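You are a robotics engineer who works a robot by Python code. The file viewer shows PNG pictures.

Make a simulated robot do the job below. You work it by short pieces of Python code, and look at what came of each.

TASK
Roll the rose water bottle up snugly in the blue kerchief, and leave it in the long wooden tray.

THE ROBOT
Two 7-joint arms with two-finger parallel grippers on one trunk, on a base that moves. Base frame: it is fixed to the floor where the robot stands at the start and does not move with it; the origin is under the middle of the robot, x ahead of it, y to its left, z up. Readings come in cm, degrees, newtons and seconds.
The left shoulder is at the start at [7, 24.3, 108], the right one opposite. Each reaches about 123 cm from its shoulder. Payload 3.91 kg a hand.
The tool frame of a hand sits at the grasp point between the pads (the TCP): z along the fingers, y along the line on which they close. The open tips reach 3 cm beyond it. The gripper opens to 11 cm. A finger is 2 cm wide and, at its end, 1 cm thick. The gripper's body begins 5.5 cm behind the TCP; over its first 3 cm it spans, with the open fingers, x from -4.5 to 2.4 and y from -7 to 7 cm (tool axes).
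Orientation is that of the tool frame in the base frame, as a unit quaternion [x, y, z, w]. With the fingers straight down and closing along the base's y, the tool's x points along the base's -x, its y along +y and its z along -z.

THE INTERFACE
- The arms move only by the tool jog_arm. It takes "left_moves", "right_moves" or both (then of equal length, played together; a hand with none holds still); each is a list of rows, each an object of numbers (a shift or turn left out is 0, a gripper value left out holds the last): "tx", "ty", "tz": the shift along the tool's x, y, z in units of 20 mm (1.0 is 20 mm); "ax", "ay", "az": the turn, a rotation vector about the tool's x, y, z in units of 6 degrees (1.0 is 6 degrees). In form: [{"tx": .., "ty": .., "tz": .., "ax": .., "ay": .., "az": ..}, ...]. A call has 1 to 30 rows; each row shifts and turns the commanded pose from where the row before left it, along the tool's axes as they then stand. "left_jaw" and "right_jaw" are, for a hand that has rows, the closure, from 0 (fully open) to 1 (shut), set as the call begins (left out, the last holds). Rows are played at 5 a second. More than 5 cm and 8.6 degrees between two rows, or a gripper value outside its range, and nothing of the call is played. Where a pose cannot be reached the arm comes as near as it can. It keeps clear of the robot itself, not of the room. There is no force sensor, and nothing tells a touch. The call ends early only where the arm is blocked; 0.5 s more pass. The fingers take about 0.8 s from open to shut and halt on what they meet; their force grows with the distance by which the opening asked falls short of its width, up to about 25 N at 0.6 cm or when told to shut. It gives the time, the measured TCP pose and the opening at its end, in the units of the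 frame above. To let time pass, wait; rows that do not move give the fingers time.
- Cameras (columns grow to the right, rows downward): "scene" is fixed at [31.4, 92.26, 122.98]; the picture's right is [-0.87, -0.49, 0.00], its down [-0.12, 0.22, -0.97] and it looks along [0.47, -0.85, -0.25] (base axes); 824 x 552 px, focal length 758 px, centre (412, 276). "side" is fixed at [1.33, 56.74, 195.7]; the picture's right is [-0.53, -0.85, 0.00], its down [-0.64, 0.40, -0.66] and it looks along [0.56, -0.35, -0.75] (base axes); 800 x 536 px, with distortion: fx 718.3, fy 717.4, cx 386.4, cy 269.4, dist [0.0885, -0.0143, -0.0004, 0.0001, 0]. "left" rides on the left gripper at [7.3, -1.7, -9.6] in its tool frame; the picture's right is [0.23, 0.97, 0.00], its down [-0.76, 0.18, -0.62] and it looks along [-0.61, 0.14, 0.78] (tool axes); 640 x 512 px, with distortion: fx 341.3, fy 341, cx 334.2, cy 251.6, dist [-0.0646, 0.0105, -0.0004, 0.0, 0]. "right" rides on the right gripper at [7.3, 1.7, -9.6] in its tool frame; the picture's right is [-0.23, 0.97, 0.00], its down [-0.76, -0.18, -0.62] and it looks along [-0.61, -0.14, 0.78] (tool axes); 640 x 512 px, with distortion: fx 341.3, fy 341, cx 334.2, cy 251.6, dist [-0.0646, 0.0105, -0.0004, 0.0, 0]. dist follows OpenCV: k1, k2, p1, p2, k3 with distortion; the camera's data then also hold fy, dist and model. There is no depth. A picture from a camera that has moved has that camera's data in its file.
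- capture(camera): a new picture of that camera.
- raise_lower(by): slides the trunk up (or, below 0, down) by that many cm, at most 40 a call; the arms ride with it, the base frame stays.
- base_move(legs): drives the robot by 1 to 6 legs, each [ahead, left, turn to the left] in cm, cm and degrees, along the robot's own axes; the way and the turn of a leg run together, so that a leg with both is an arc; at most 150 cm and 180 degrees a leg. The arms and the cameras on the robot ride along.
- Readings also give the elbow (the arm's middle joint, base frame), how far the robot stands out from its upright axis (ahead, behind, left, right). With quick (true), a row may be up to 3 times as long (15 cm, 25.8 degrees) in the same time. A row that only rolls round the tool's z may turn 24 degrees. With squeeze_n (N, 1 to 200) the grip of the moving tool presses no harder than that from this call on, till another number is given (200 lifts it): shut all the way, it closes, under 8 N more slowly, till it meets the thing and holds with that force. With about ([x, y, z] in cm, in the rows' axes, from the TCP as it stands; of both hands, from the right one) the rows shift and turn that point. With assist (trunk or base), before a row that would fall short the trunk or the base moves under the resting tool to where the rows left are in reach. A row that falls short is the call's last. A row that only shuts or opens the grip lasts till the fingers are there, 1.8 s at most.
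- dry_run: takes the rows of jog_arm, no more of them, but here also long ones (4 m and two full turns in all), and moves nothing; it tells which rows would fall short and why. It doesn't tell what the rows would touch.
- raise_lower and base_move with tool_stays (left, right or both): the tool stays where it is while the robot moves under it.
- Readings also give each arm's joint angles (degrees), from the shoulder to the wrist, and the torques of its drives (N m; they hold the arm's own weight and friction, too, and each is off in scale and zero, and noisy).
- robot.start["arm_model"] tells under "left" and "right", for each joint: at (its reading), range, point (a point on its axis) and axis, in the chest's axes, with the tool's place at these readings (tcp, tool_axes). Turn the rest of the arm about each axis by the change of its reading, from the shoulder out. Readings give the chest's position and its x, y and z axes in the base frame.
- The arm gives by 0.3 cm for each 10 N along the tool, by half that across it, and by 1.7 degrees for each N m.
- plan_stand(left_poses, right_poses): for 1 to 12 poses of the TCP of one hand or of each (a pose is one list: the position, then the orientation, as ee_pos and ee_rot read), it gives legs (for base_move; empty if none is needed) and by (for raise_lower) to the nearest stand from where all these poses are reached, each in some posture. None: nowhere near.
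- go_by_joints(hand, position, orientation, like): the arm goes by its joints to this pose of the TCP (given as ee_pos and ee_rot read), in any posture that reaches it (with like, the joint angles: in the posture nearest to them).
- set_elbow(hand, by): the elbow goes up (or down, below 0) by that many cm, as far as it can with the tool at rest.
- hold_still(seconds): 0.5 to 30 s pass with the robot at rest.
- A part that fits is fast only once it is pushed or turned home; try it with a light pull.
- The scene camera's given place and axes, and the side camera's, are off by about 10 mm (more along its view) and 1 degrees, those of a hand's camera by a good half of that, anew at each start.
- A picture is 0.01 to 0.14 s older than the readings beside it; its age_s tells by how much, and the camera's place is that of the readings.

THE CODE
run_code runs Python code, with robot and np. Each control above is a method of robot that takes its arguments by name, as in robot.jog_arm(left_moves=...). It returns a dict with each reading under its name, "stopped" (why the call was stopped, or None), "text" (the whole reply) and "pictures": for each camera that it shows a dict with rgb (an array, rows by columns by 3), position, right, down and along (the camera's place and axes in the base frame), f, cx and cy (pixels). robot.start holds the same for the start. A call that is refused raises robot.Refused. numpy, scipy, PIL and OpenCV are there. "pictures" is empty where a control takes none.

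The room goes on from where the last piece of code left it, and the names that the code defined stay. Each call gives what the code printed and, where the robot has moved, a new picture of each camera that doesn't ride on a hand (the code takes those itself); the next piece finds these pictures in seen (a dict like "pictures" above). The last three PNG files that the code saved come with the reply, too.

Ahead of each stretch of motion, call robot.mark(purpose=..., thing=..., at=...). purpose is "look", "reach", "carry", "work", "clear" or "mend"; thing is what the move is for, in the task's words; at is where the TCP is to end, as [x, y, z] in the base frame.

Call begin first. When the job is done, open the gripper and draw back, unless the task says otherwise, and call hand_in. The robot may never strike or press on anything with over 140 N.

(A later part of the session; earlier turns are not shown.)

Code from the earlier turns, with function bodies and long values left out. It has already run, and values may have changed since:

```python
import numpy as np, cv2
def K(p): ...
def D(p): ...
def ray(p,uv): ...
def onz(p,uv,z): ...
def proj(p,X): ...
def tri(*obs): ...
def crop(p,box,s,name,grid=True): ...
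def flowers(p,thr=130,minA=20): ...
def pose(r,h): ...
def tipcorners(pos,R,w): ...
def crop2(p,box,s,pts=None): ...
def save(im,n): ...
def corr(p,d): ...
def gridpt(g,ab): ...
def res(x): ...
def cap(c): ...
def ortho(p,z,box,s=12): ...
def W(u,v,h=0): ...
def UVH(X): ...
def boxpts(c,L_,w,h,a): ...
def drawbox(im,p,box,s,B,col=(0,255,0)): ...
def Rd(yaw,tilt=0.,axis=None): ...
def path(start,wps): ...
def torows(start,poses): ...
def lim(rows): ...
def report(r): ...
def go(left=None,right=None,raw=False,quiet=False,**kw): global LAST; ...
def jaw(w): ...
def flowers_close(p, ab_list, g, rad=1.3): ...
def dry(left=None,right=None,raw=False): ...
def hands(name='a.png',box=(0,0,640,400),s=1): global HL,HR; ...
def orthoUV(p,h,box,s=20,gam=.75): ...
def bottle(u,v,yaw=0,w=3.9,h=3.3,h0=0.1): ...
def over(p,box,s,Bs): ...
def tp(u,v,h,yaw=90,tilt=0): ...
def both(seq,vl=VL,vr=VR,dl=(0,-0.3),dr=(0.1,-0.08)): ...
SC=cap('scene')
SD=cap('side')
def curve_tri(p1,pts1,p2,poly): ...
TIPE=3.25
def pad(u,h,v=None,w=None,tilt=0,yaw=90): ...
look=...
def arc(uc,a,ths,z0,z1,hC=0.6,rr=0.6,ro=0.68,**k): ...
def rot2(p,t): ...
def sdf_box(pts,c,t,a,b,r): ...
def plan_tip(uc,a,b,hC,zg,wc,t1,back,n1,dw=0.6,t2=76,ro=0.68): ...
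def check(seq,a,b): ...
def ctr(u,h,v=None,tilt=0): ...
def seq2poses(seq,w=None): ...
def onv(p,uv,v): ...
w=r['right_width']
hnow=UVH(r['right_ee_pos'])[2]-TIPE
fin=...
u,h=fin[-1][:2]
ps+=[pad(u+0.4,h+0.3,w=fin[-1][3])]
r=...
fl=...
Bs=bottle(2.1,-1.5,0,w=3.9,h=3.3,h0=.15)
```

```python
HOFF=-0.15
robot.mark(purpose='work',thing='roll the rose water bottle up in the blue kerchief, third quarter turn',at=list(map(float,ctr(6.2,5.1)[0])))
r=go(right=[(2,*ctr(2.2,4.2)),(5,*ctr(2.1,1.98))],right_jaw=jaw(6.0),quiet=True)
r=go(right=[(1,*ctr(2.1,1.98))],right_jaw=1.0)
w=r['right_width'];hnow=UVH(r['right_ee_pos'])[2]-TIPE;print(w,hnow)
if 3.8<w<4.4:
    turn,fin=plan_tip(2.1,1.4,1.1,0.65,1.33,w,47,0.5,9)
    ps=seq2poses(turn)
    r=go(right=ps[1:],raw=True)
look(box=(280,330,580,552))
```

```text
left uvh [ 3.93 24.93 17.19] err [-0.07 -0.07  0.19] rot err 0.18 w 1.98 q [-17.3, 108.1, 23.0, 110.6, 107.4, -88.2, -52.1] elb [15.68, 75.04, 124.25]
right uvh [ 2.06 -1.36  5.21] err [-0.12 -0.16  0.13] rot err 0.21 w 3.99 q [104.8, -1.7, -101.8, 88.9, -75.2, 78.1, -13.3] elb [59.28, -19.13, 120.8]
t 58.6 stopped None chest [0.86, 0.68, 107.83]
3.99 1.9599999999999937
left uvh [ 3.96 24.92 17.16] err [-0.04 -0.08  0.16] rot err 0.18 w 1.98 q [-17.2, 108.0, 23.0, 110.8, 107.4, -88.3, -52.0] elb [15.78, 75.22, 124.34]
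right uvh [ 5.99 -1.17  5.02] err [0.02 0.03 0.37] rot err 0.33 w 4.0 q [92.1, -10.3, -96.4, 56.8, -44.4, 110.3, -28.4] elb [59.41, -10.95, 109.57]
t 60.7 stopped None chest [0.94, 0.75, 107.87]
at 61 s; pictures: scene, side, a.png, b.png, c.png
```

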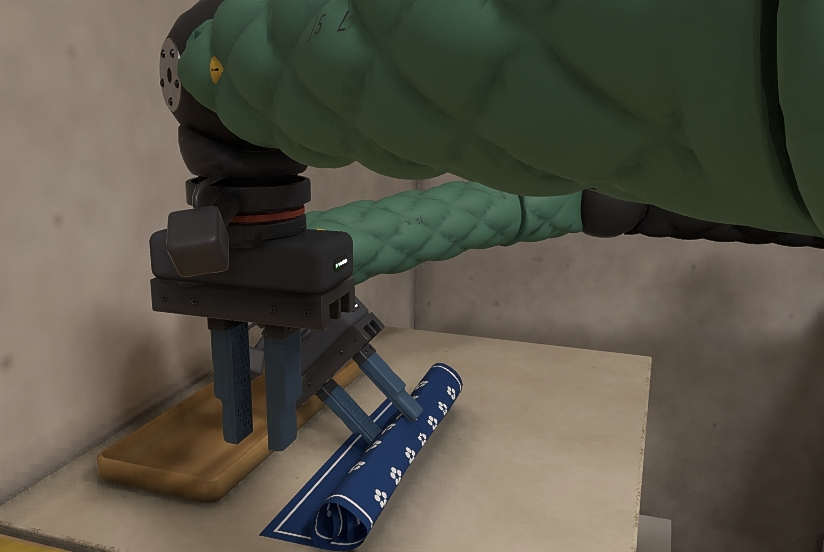

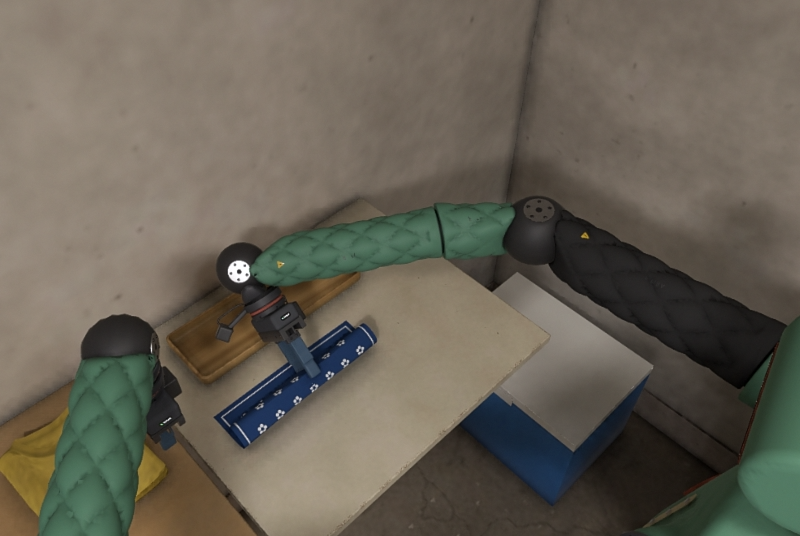

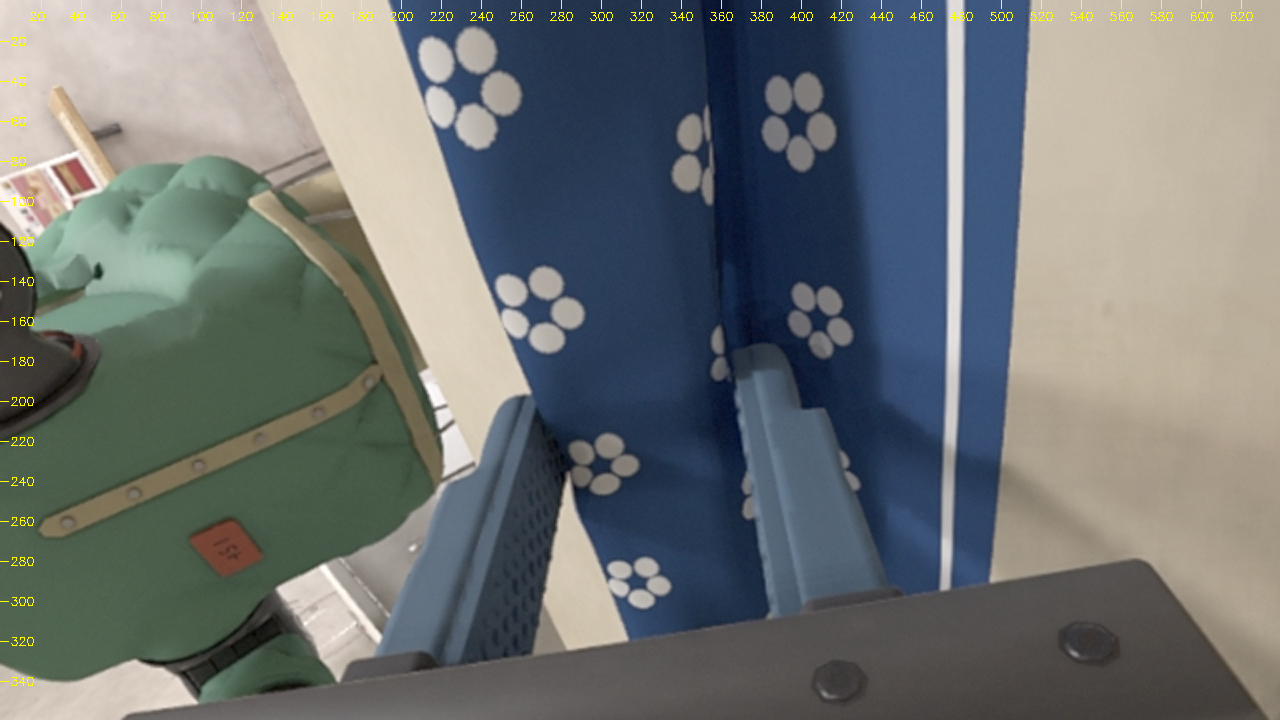

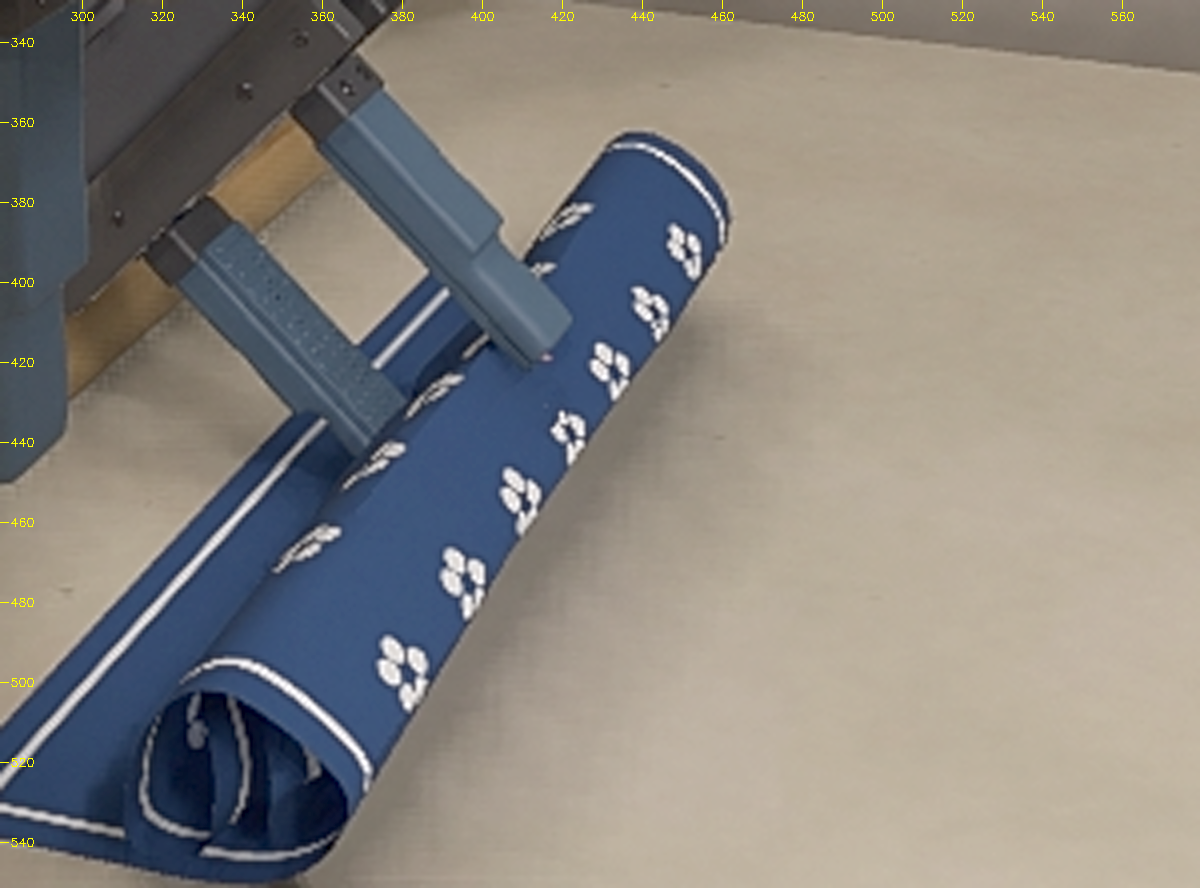

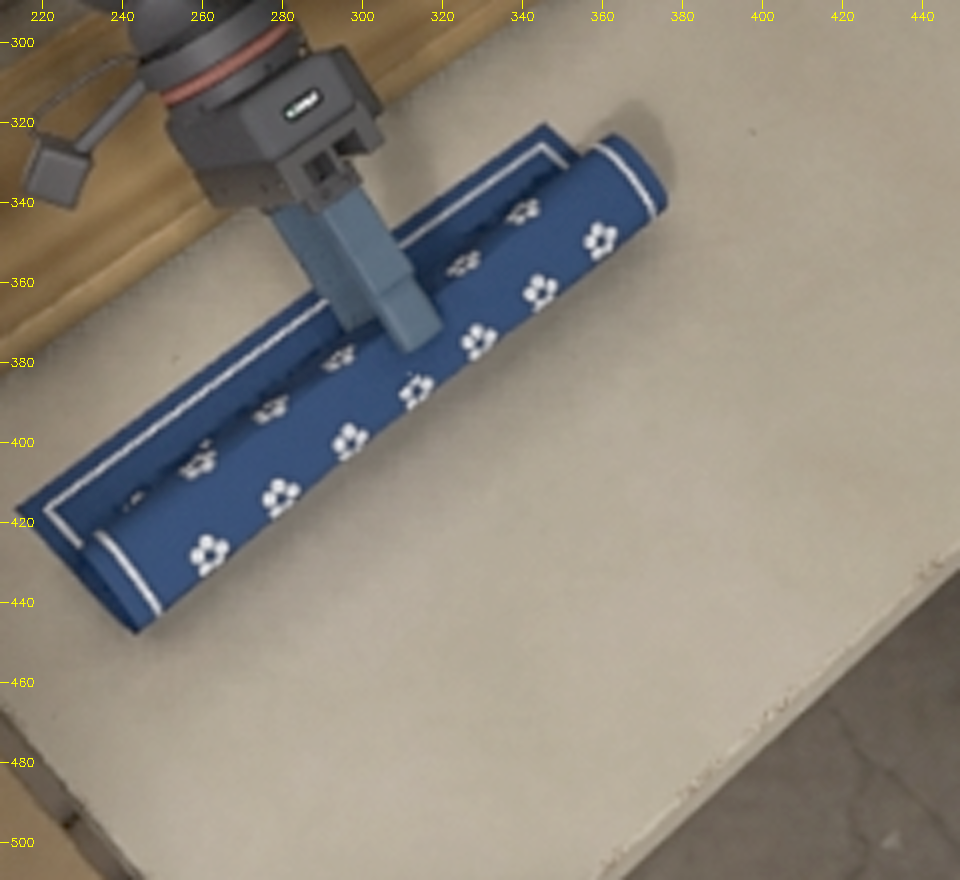

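```python
fin[0]=(fin[0][0],fin[0][1],44.5)+fin[0][3:]
HOFF=-0.2
ps=seq2poses(fin)
u,h=fin[-1][:2]
ps+=[pad(u+0.3,h+0.3,w=4.6),pad(u+0.1,h+0.7,w=4.6)]
if dry(right=ps,raw=True):
    r=go(right=ps,raw=True,right_jaw=jaw(4.65))
    look(box=(260,330,560,552))
```

```text
every row is in reach [(np.float64(0.59), np.float64(8.0))]
left uvh [ 3.91 24.91 17.22] err [-0.09 -0.09  0.22] rot err 0.18 w 1.98 q [-17.2, 108.1, 23.0, 110.7, 107.4, -88.2, -52.1] elb [15.78, 75.22, 124.34]
right uvh [ 6.77 -1.25  8.35] err [ 0.04 -0.05  0.25] rot err 0.37 w 4.68 q [105.5, -3.1, -100.9, 81.5, -73.0, 80.5, -19.3] elb [59.08, -17.9, 121.69]
t 63.2 stopped None chest [0.87, 0.68, 107.86]
at 63 s; pictures: scene, side, a.png, b.png, c.png
```

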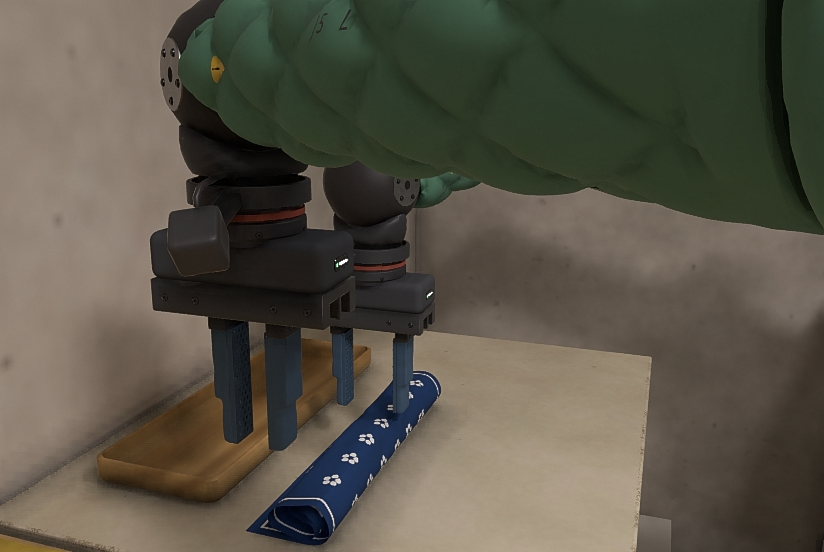

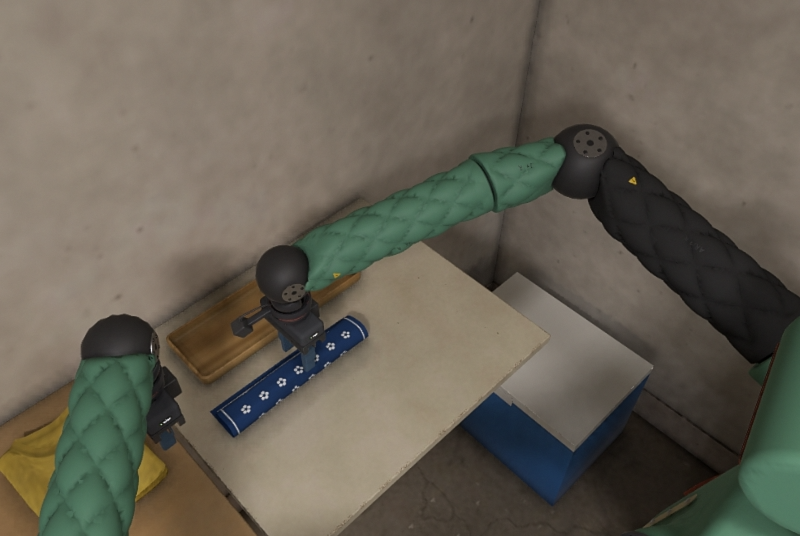

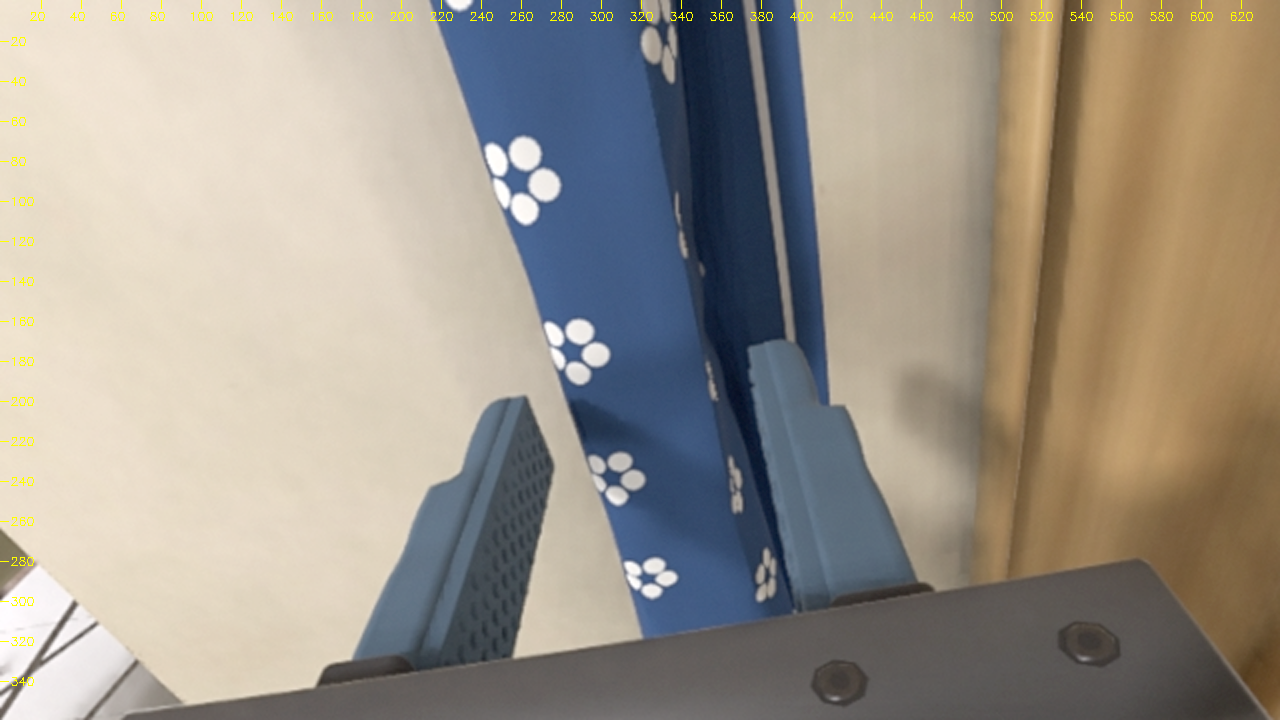

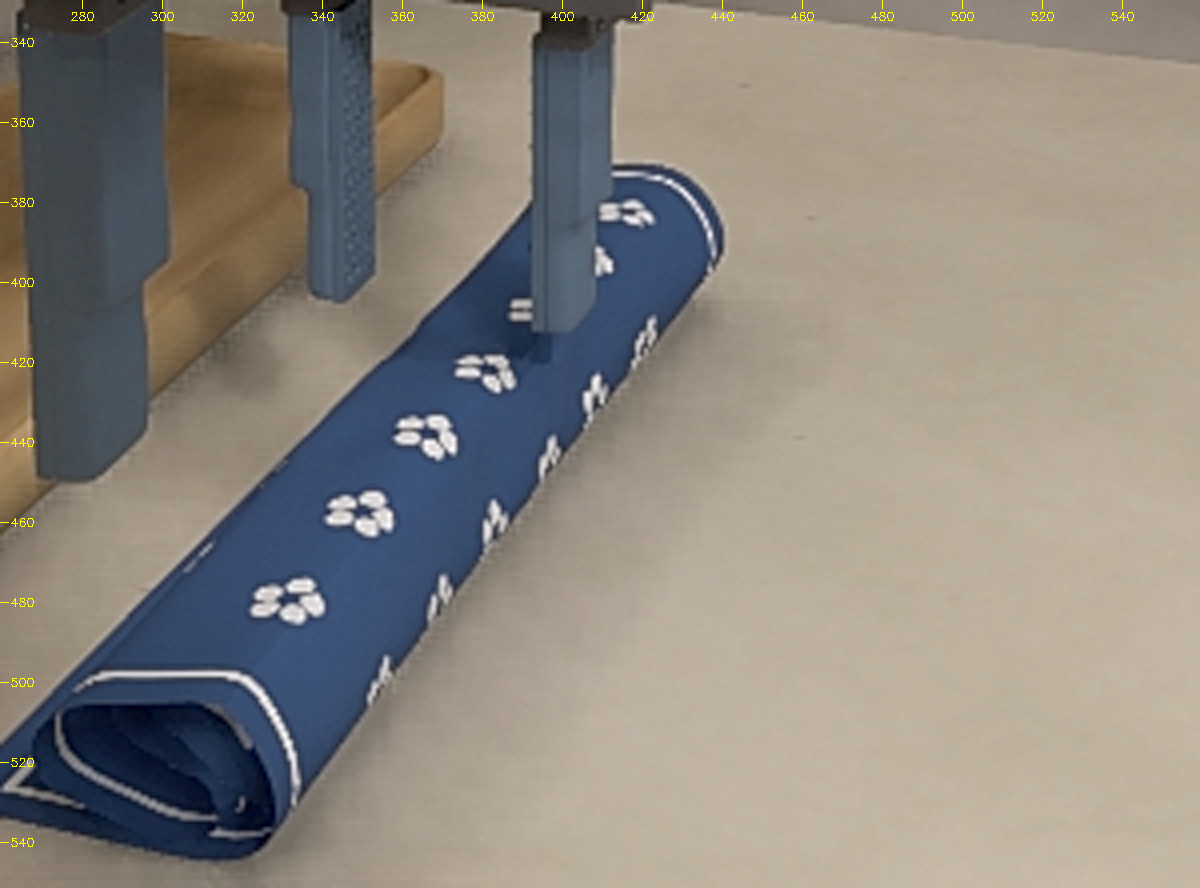

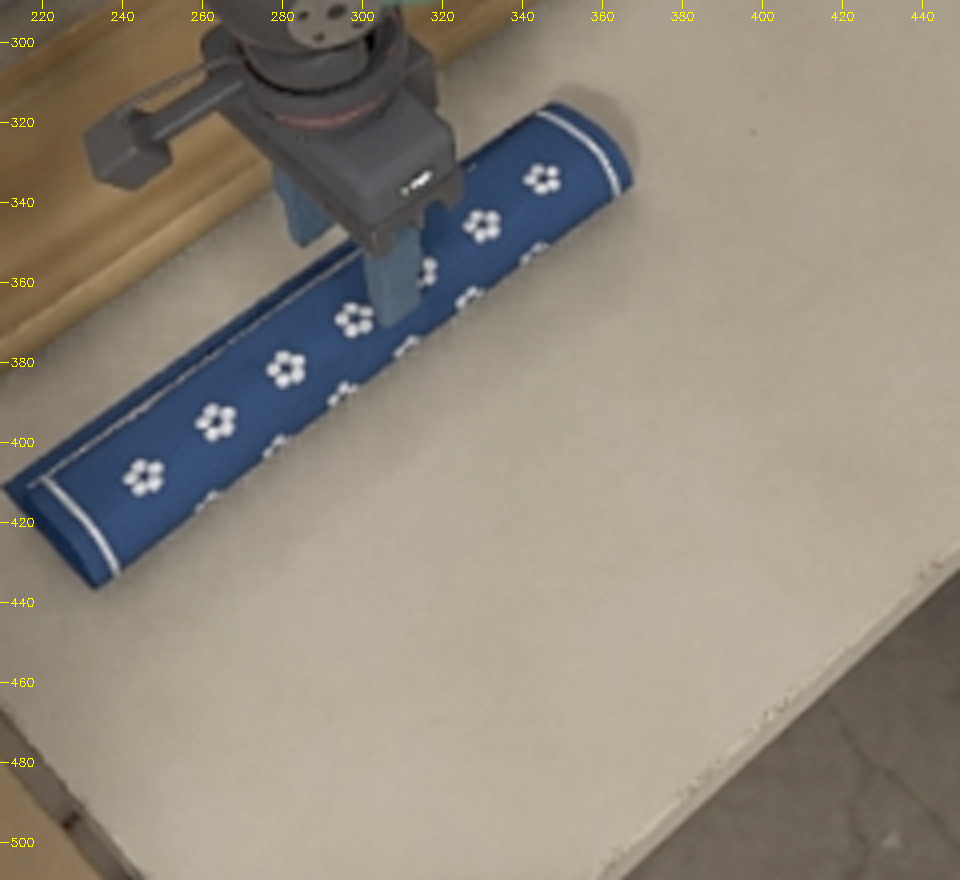

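```python
fl=[[(SC,(366,438.5)),(SD,(281,381.7)),(HR,(259,89))],[(SC,(381,422.5)),(SD,(298,369.3)),(HR,(286,175))],[(SC,(349.5,457.5)),(SD,(263.3,395))],[(SD,(330,345.7)),(HR,(324.5,288))],[(SC,(331,479.5)),(SD,(245.5,408.7))],[(SC,(416,382.5)),(SD,(345,334))]]
for o in fl:
    X,e=tri(*o);print(UVH(X),e)
print('r2 v=-3.65',onv(HR,(307.5,238),-3.7))
for uv,v in [((333,20),5.4),((341,112),1.75),((355,182),-1.9),((367,241),-5.55),((382,287),-9.2)]: print('r3',onv(HR,uv,v))
for uv in [(399,20),(412,180)]: print('hem',UVH(onz(HR,uv,86.8)))
for uv in [(499,20),(488,280)]: print('tray foot',UVH(onz(HR,uv,86.75)))
print('rear',UVH(tri((SC,(397,445)),(SD,(295,388)))[0]),UVH(tri((SC,(408.5,429)),(SD,(311,376.5)))[0]))
Bs=bottle(6.4,-1.5,0,w=3.3,h=3.9,h0=.15)
save(over(HR,(180,0,480,330),3,Bs[:1]),'a.png')
```

```text
[5.39 3.51 4.04] [0.02, 0.03, 0.04]
[ 5.31 -0.15  4.04] [0.02, 0.02, 0.04]
[5.42 7.23 3.96] [0.02, 0.02]
[ 5.3  -7.4   3.91] [0.07, 0.07]
[ 5.52 10.86  3.71] [0.04, 0.04]
[  5.35 -11.06   4.  ] [0.03, 0.03]
r2 v=-3.65 [ 5.3  -3.7   3.95]
r3 [ 8.81  5.4  10.27]
r3 [8.24 1.75 3.18]
r3 [ 8.16 -1.9   2.5 ]
r3 [ 8.13 -5.55  2.59]
r3 [ 8.44 -9.2   2.65]
hem [11.49  4.25 -0.07]
hem [11.27 -3.78 -0.07]
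tray foot [15.93  3.32 -0.12]
tray foot [ 15.99 -12.97  -0.12]
rear [2.9  2.37 3.39] [ 2.87 -1.06  3.4 ]
at 63 s; pictures: a.png
```

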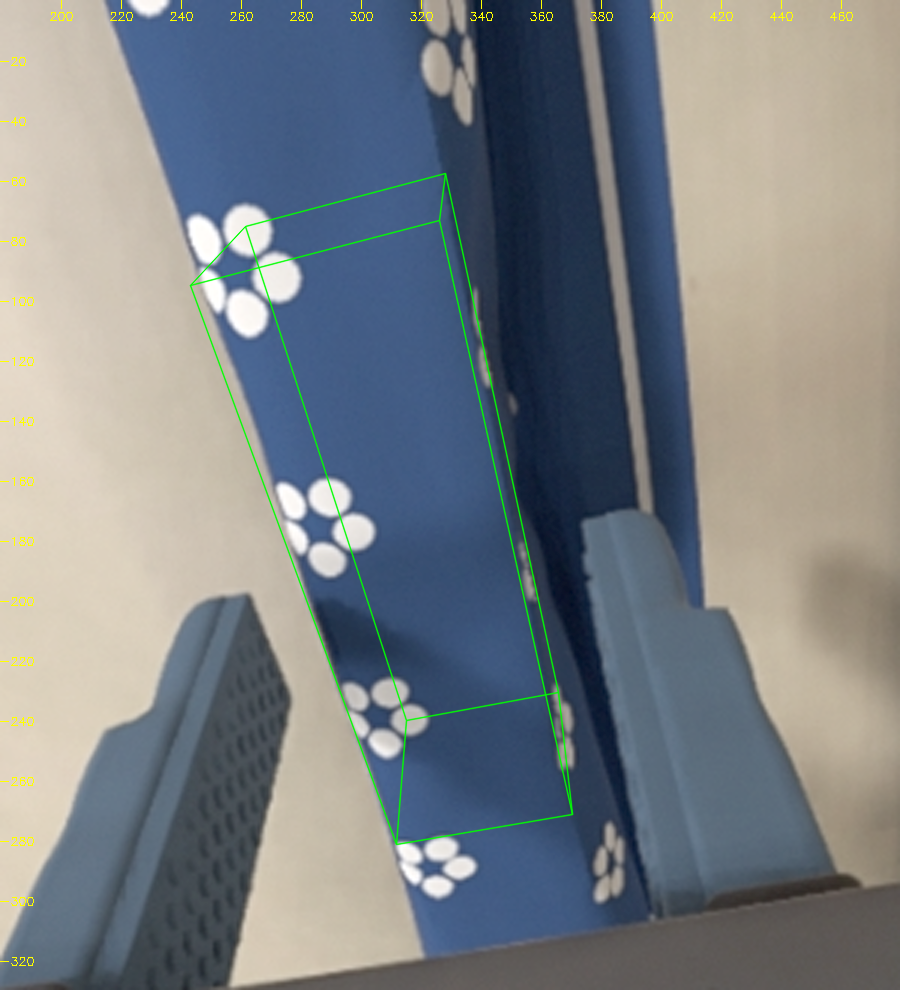

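```python
HOFF=-0.2
robot.mark(purpose='work',thing='roll the rose water bottle up in the blue kerchief, last quarter turn',at=list(map(float,ctr(10.3,4.6)[0])))
r=go(right=[(2,*ctr(6.45,4.5)),(5,*ctr(6.4,2.45))],right_jaw=jaw(5.5),quiet=True)
r=go(right=[(1,*ctr(6.4,2.45))],right_jaw=1.0)
w=r['right_width'];hnow=UVH(r['right_ee_pos'])[2]-TIPE;print(w,hnow)
if 3.2<w<3.9:
    turn,fin=plan_tip(6.4,1.1,1.4,0.7,2.45-0.7,w,36,0.6,7,dw=1.0,t2=66)
    ps=seq2poses(turn)
    r=go(right=ps[1:],raw=True)
look(box=(240,330,540,552))
```

```text
left uvh [ 3.94 24.92 17.19] err [-0.06 -0.08  0.19] rot err 0.18 w 1.98 q [-17.2, 108.1, 23.0, 110.7, 107.4, -88.2, -52.1] elb [15.78, 75.22, 124.34]
right uvh [ 6.41 -1.25  5.61] err [-0.07 -0.05  0.11] rot err 0.37 w 3.38 q [104.1, -3.2, -102.0, 82.2, -74.2, 79.2, -18.6] elb [59.44, -17.49, 120.01]
t 65.9 stopped None chest [0.9, 0.69, 107.86]
3.38 2.3599999999999994
left uvh [ 3.9  24.89 17.22] err [-0.1  -0.11  0.22] rot err 0.18 w 1.98 q [-17.2, 108.1, 23.0, 110.8, 107.4, -88.3, -52.0] elb [15.78, 75.22, 124.34]
right uvh [ 9.32 -1.31  5.54] err [-0.08 -0.11  0.35] rot err 0.36 w 3.38 q [94.9, -10.8, -97.8, 55.5, -51.2, 105.4, -32.4] elb [59.09, -10.53, 111.56]
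t 67.9 stopped None chest [0.91, 0.72, 107.81]
at 68 s; pictures: scene, side, a.png, b.png, c.png
```

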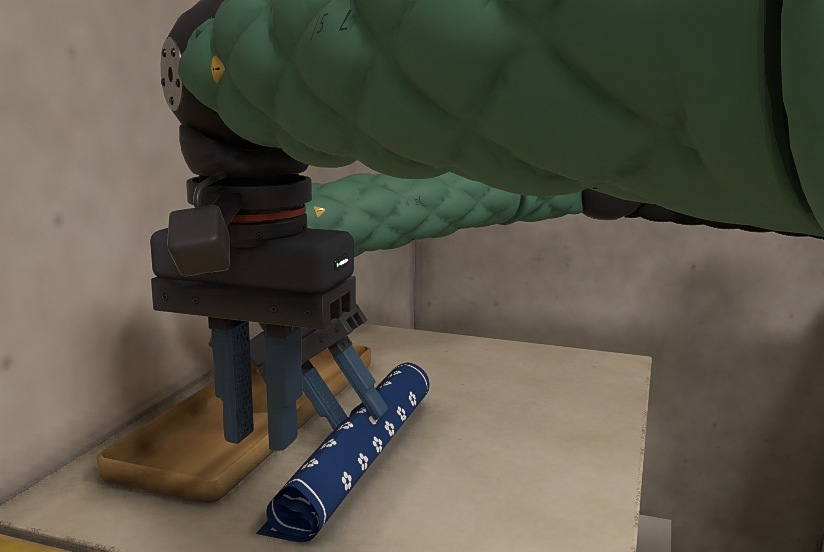

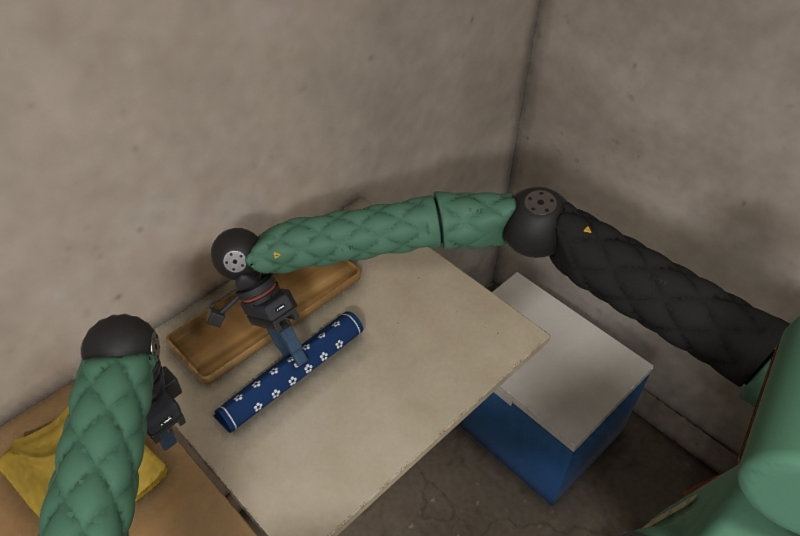

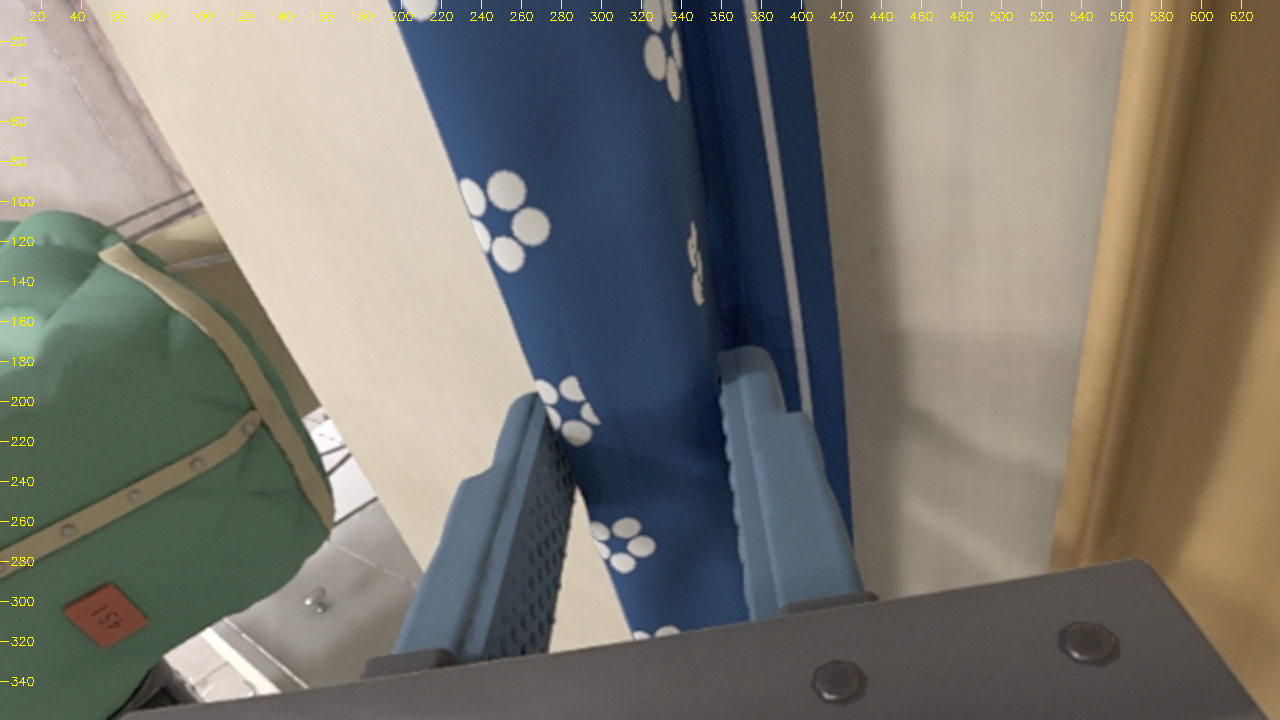

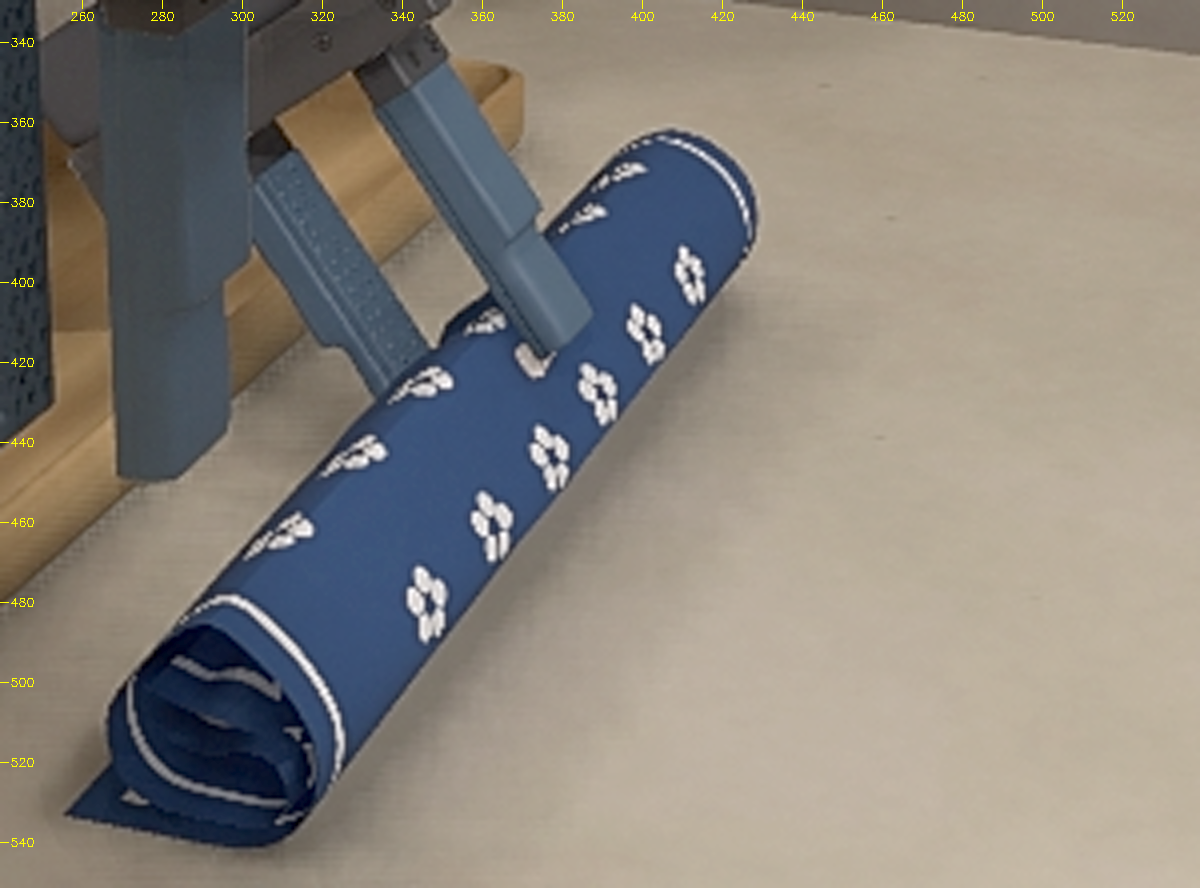

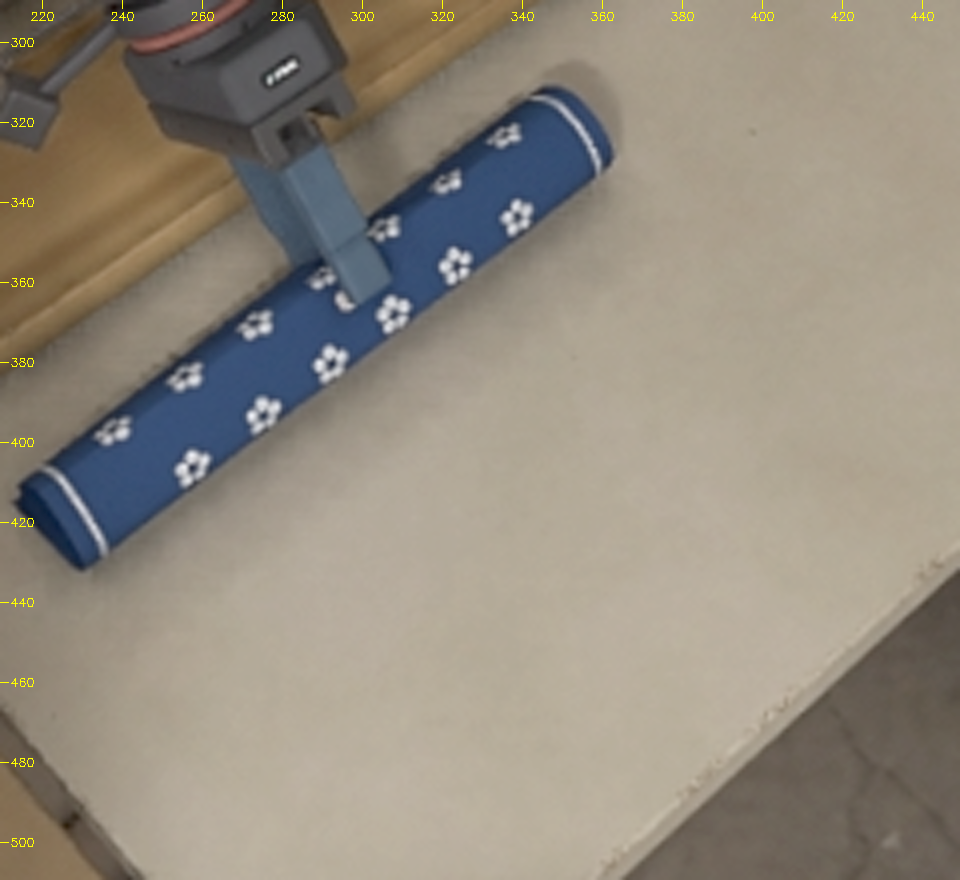

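```python
HOFF=-0.2
ps=seq2poses(fin)
u,h=fin[-1][:2]
ps+=[pad(u+0.15,h+0.3,w=fin[-1][3])]
if dry(right=ps,raw=True):
    r=go(right=ps,raw=True,right_jaw=jaw(fin[-1][3]+0.03))
    look(box=(200,330,500,552))
```

```text
every row is in reach [(np.float64(0.49), np.float64(6.13))]
left uvh [ 3.93 24.94 17.18] err [-0.07 -0.06  0.18] rot err 0.18 w 1.98 q [-17.3, 108.0, 23.0, 110.8, 107.3, -88.1, -52.1] elb [15.91, 75.25, 124.4]
right uvh [10.3  -1.25  7.61] err [-0.14 -0.05  0.22] rot err 0.38 w 4.4 q [104.6, -4.9, -102.1, 75.6, -72.8, 80.7, -23.2] elb [58.96, -16.17, 121.03]
t 70.2 stopped None chest [0.98, 0.72, 108.07]
at 70 s; pictures: scene, side, a.png, b.png, c.png
```

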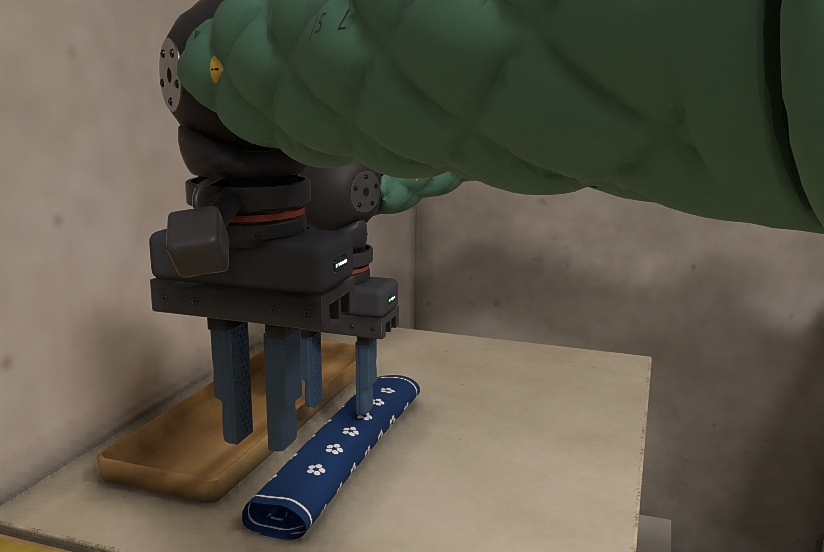

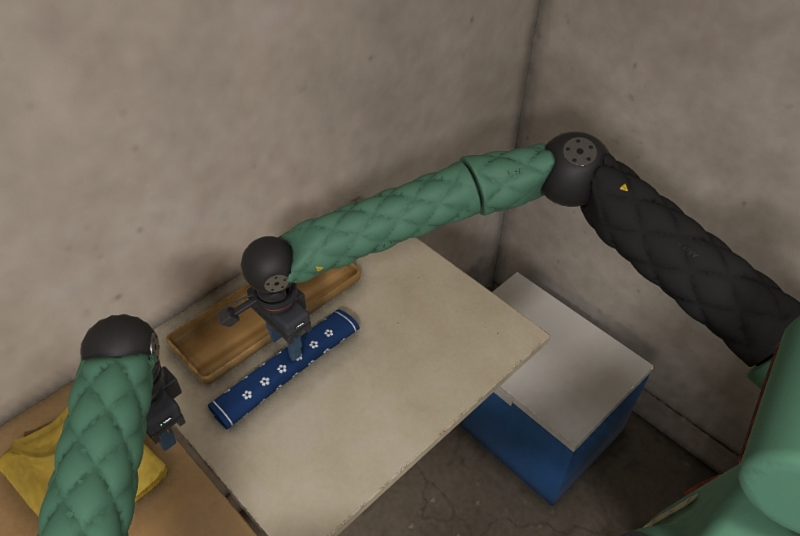

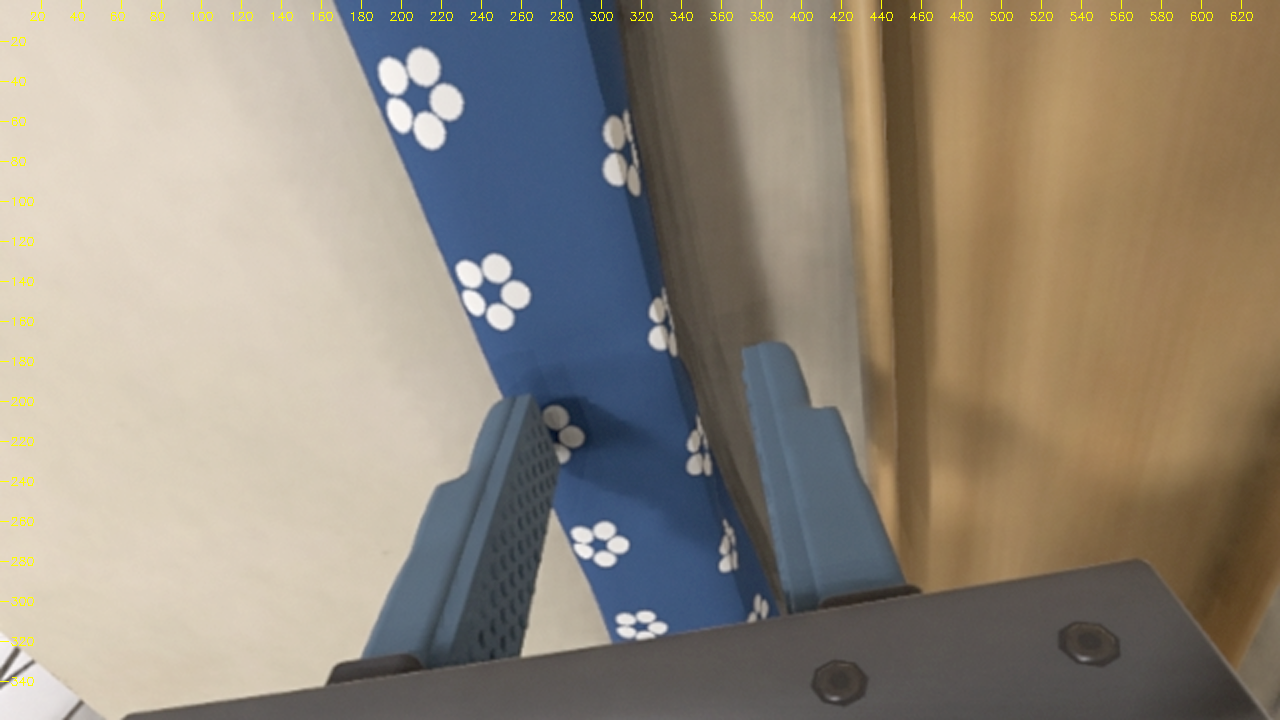

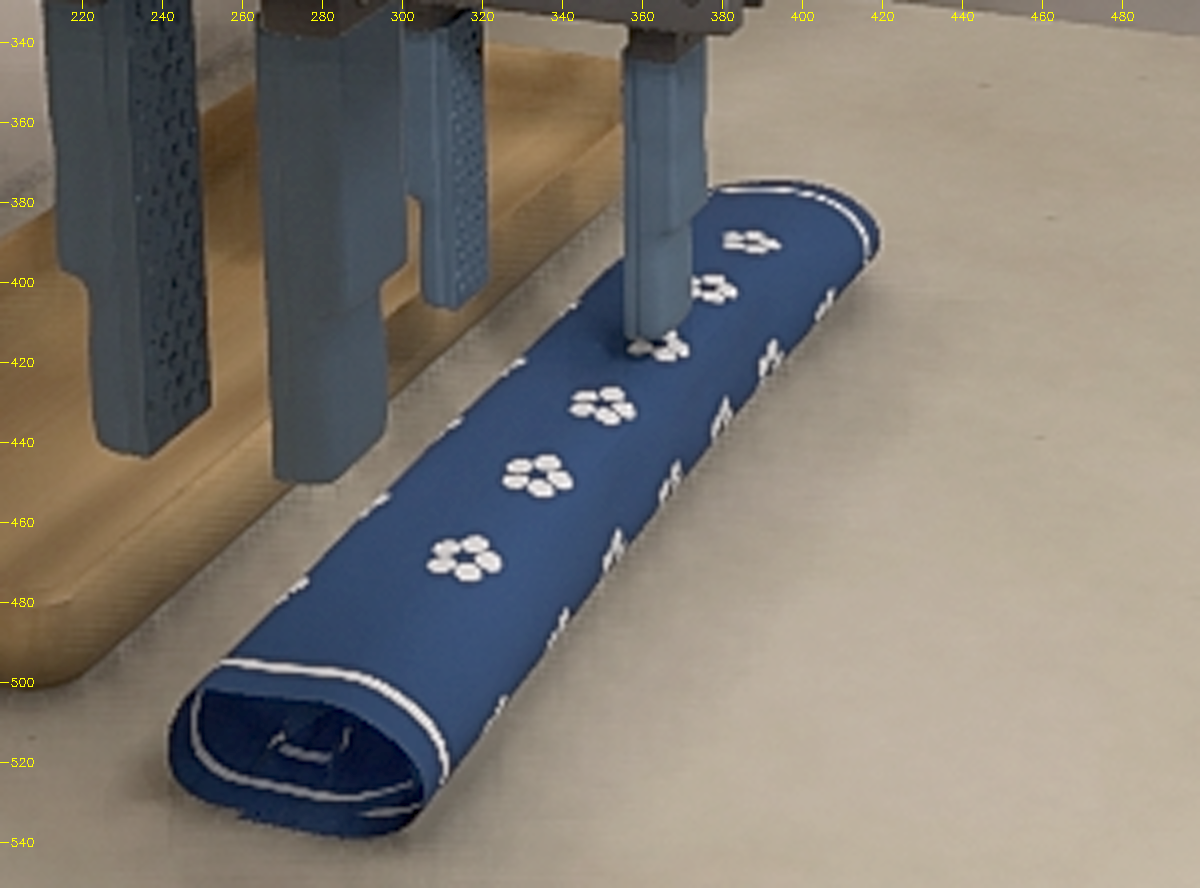

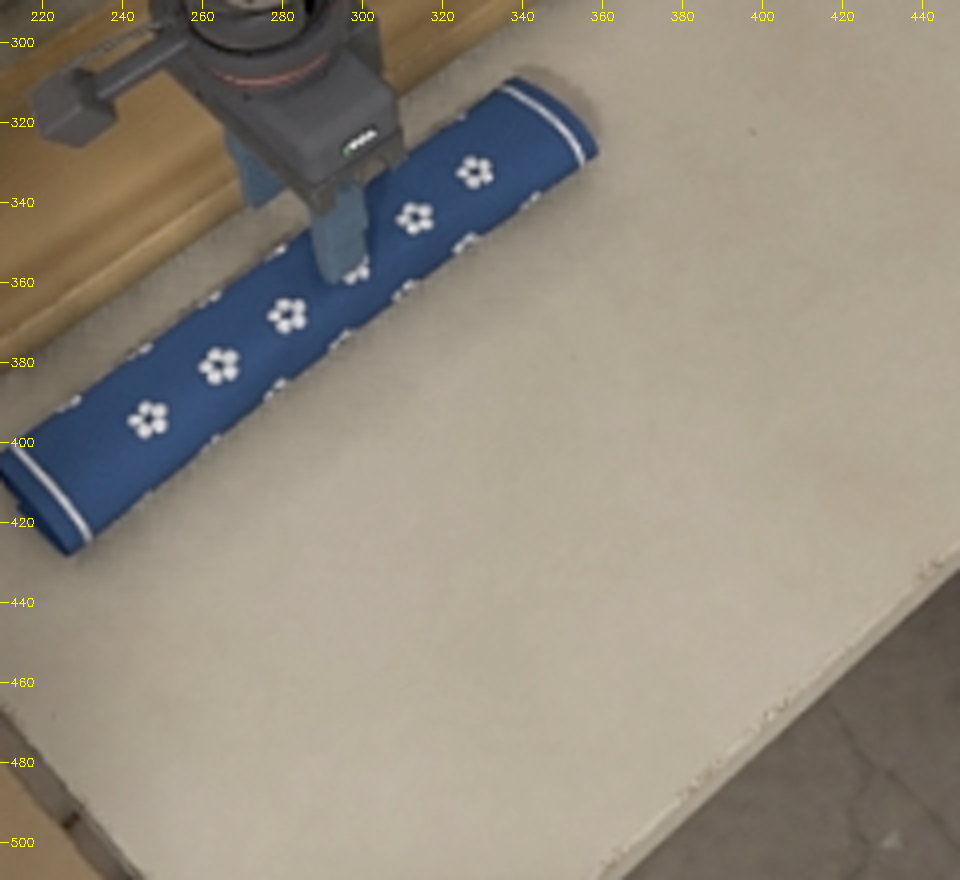

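```python
fl=[[(SC,(334,448)),(SD,(264.3,381)),(HR,(209,48))],[(SC,(350,430.7)),(SD,(281.3,368.3)),(HR,(245,145))],[(SC,(315.5,469)),(SD,(246.5,394.3))],[(SC,(377,401.5)),(SD,(313.3,344)),(HR,(299,271))],[(SC,(387,390)),(SD,(328.3,332.5)),(HR,(320,312))]]
for o in fl:
    X,e=tri(*o);print(UVH(X),e)
for uv,v in [((312,76),3.55),((333,161),-0.1),((350,224),-3.75),((364,273),-7.4)]: print('r2',onv(HR,uv,v))
Bs=bottle(9.3,-1.5,0,w=3.9,h=3.3,h0=.15)
save(over(HR,(150,0,640,330),3,Bs[:1]),'a.png')
save(orthoUV(SD,2.5,(0,36,-28,20),22),'b.png')
save(np.hstack([crop2(SC,(260,325,380,385),8),crop2(SD,(295,230,375,290),8)]),'c.png')
```

```text
[7.82 5.3  3.5 ] [0.05, 0.03, 0.06]
[7.78 1.62 3.57] [0.02, 0.01, 0.02]
[7.87 8.99 3.31] [0.01, 0.01]
[ 7.9  -5.72  3.52] [0.07, 0.02, 0.06]
[ 8.12 -9.4   3.32] [0.04, 0.01, 0.05]
r2 [11.24  3.55  3.64]
r2 [11.17 -0.1   3.14]
r2 [11.19 -3.75  2.82]
r2 [11.27 -7.4   2.63]
at 70 s; pictures: a.png, b.png, c.png
```

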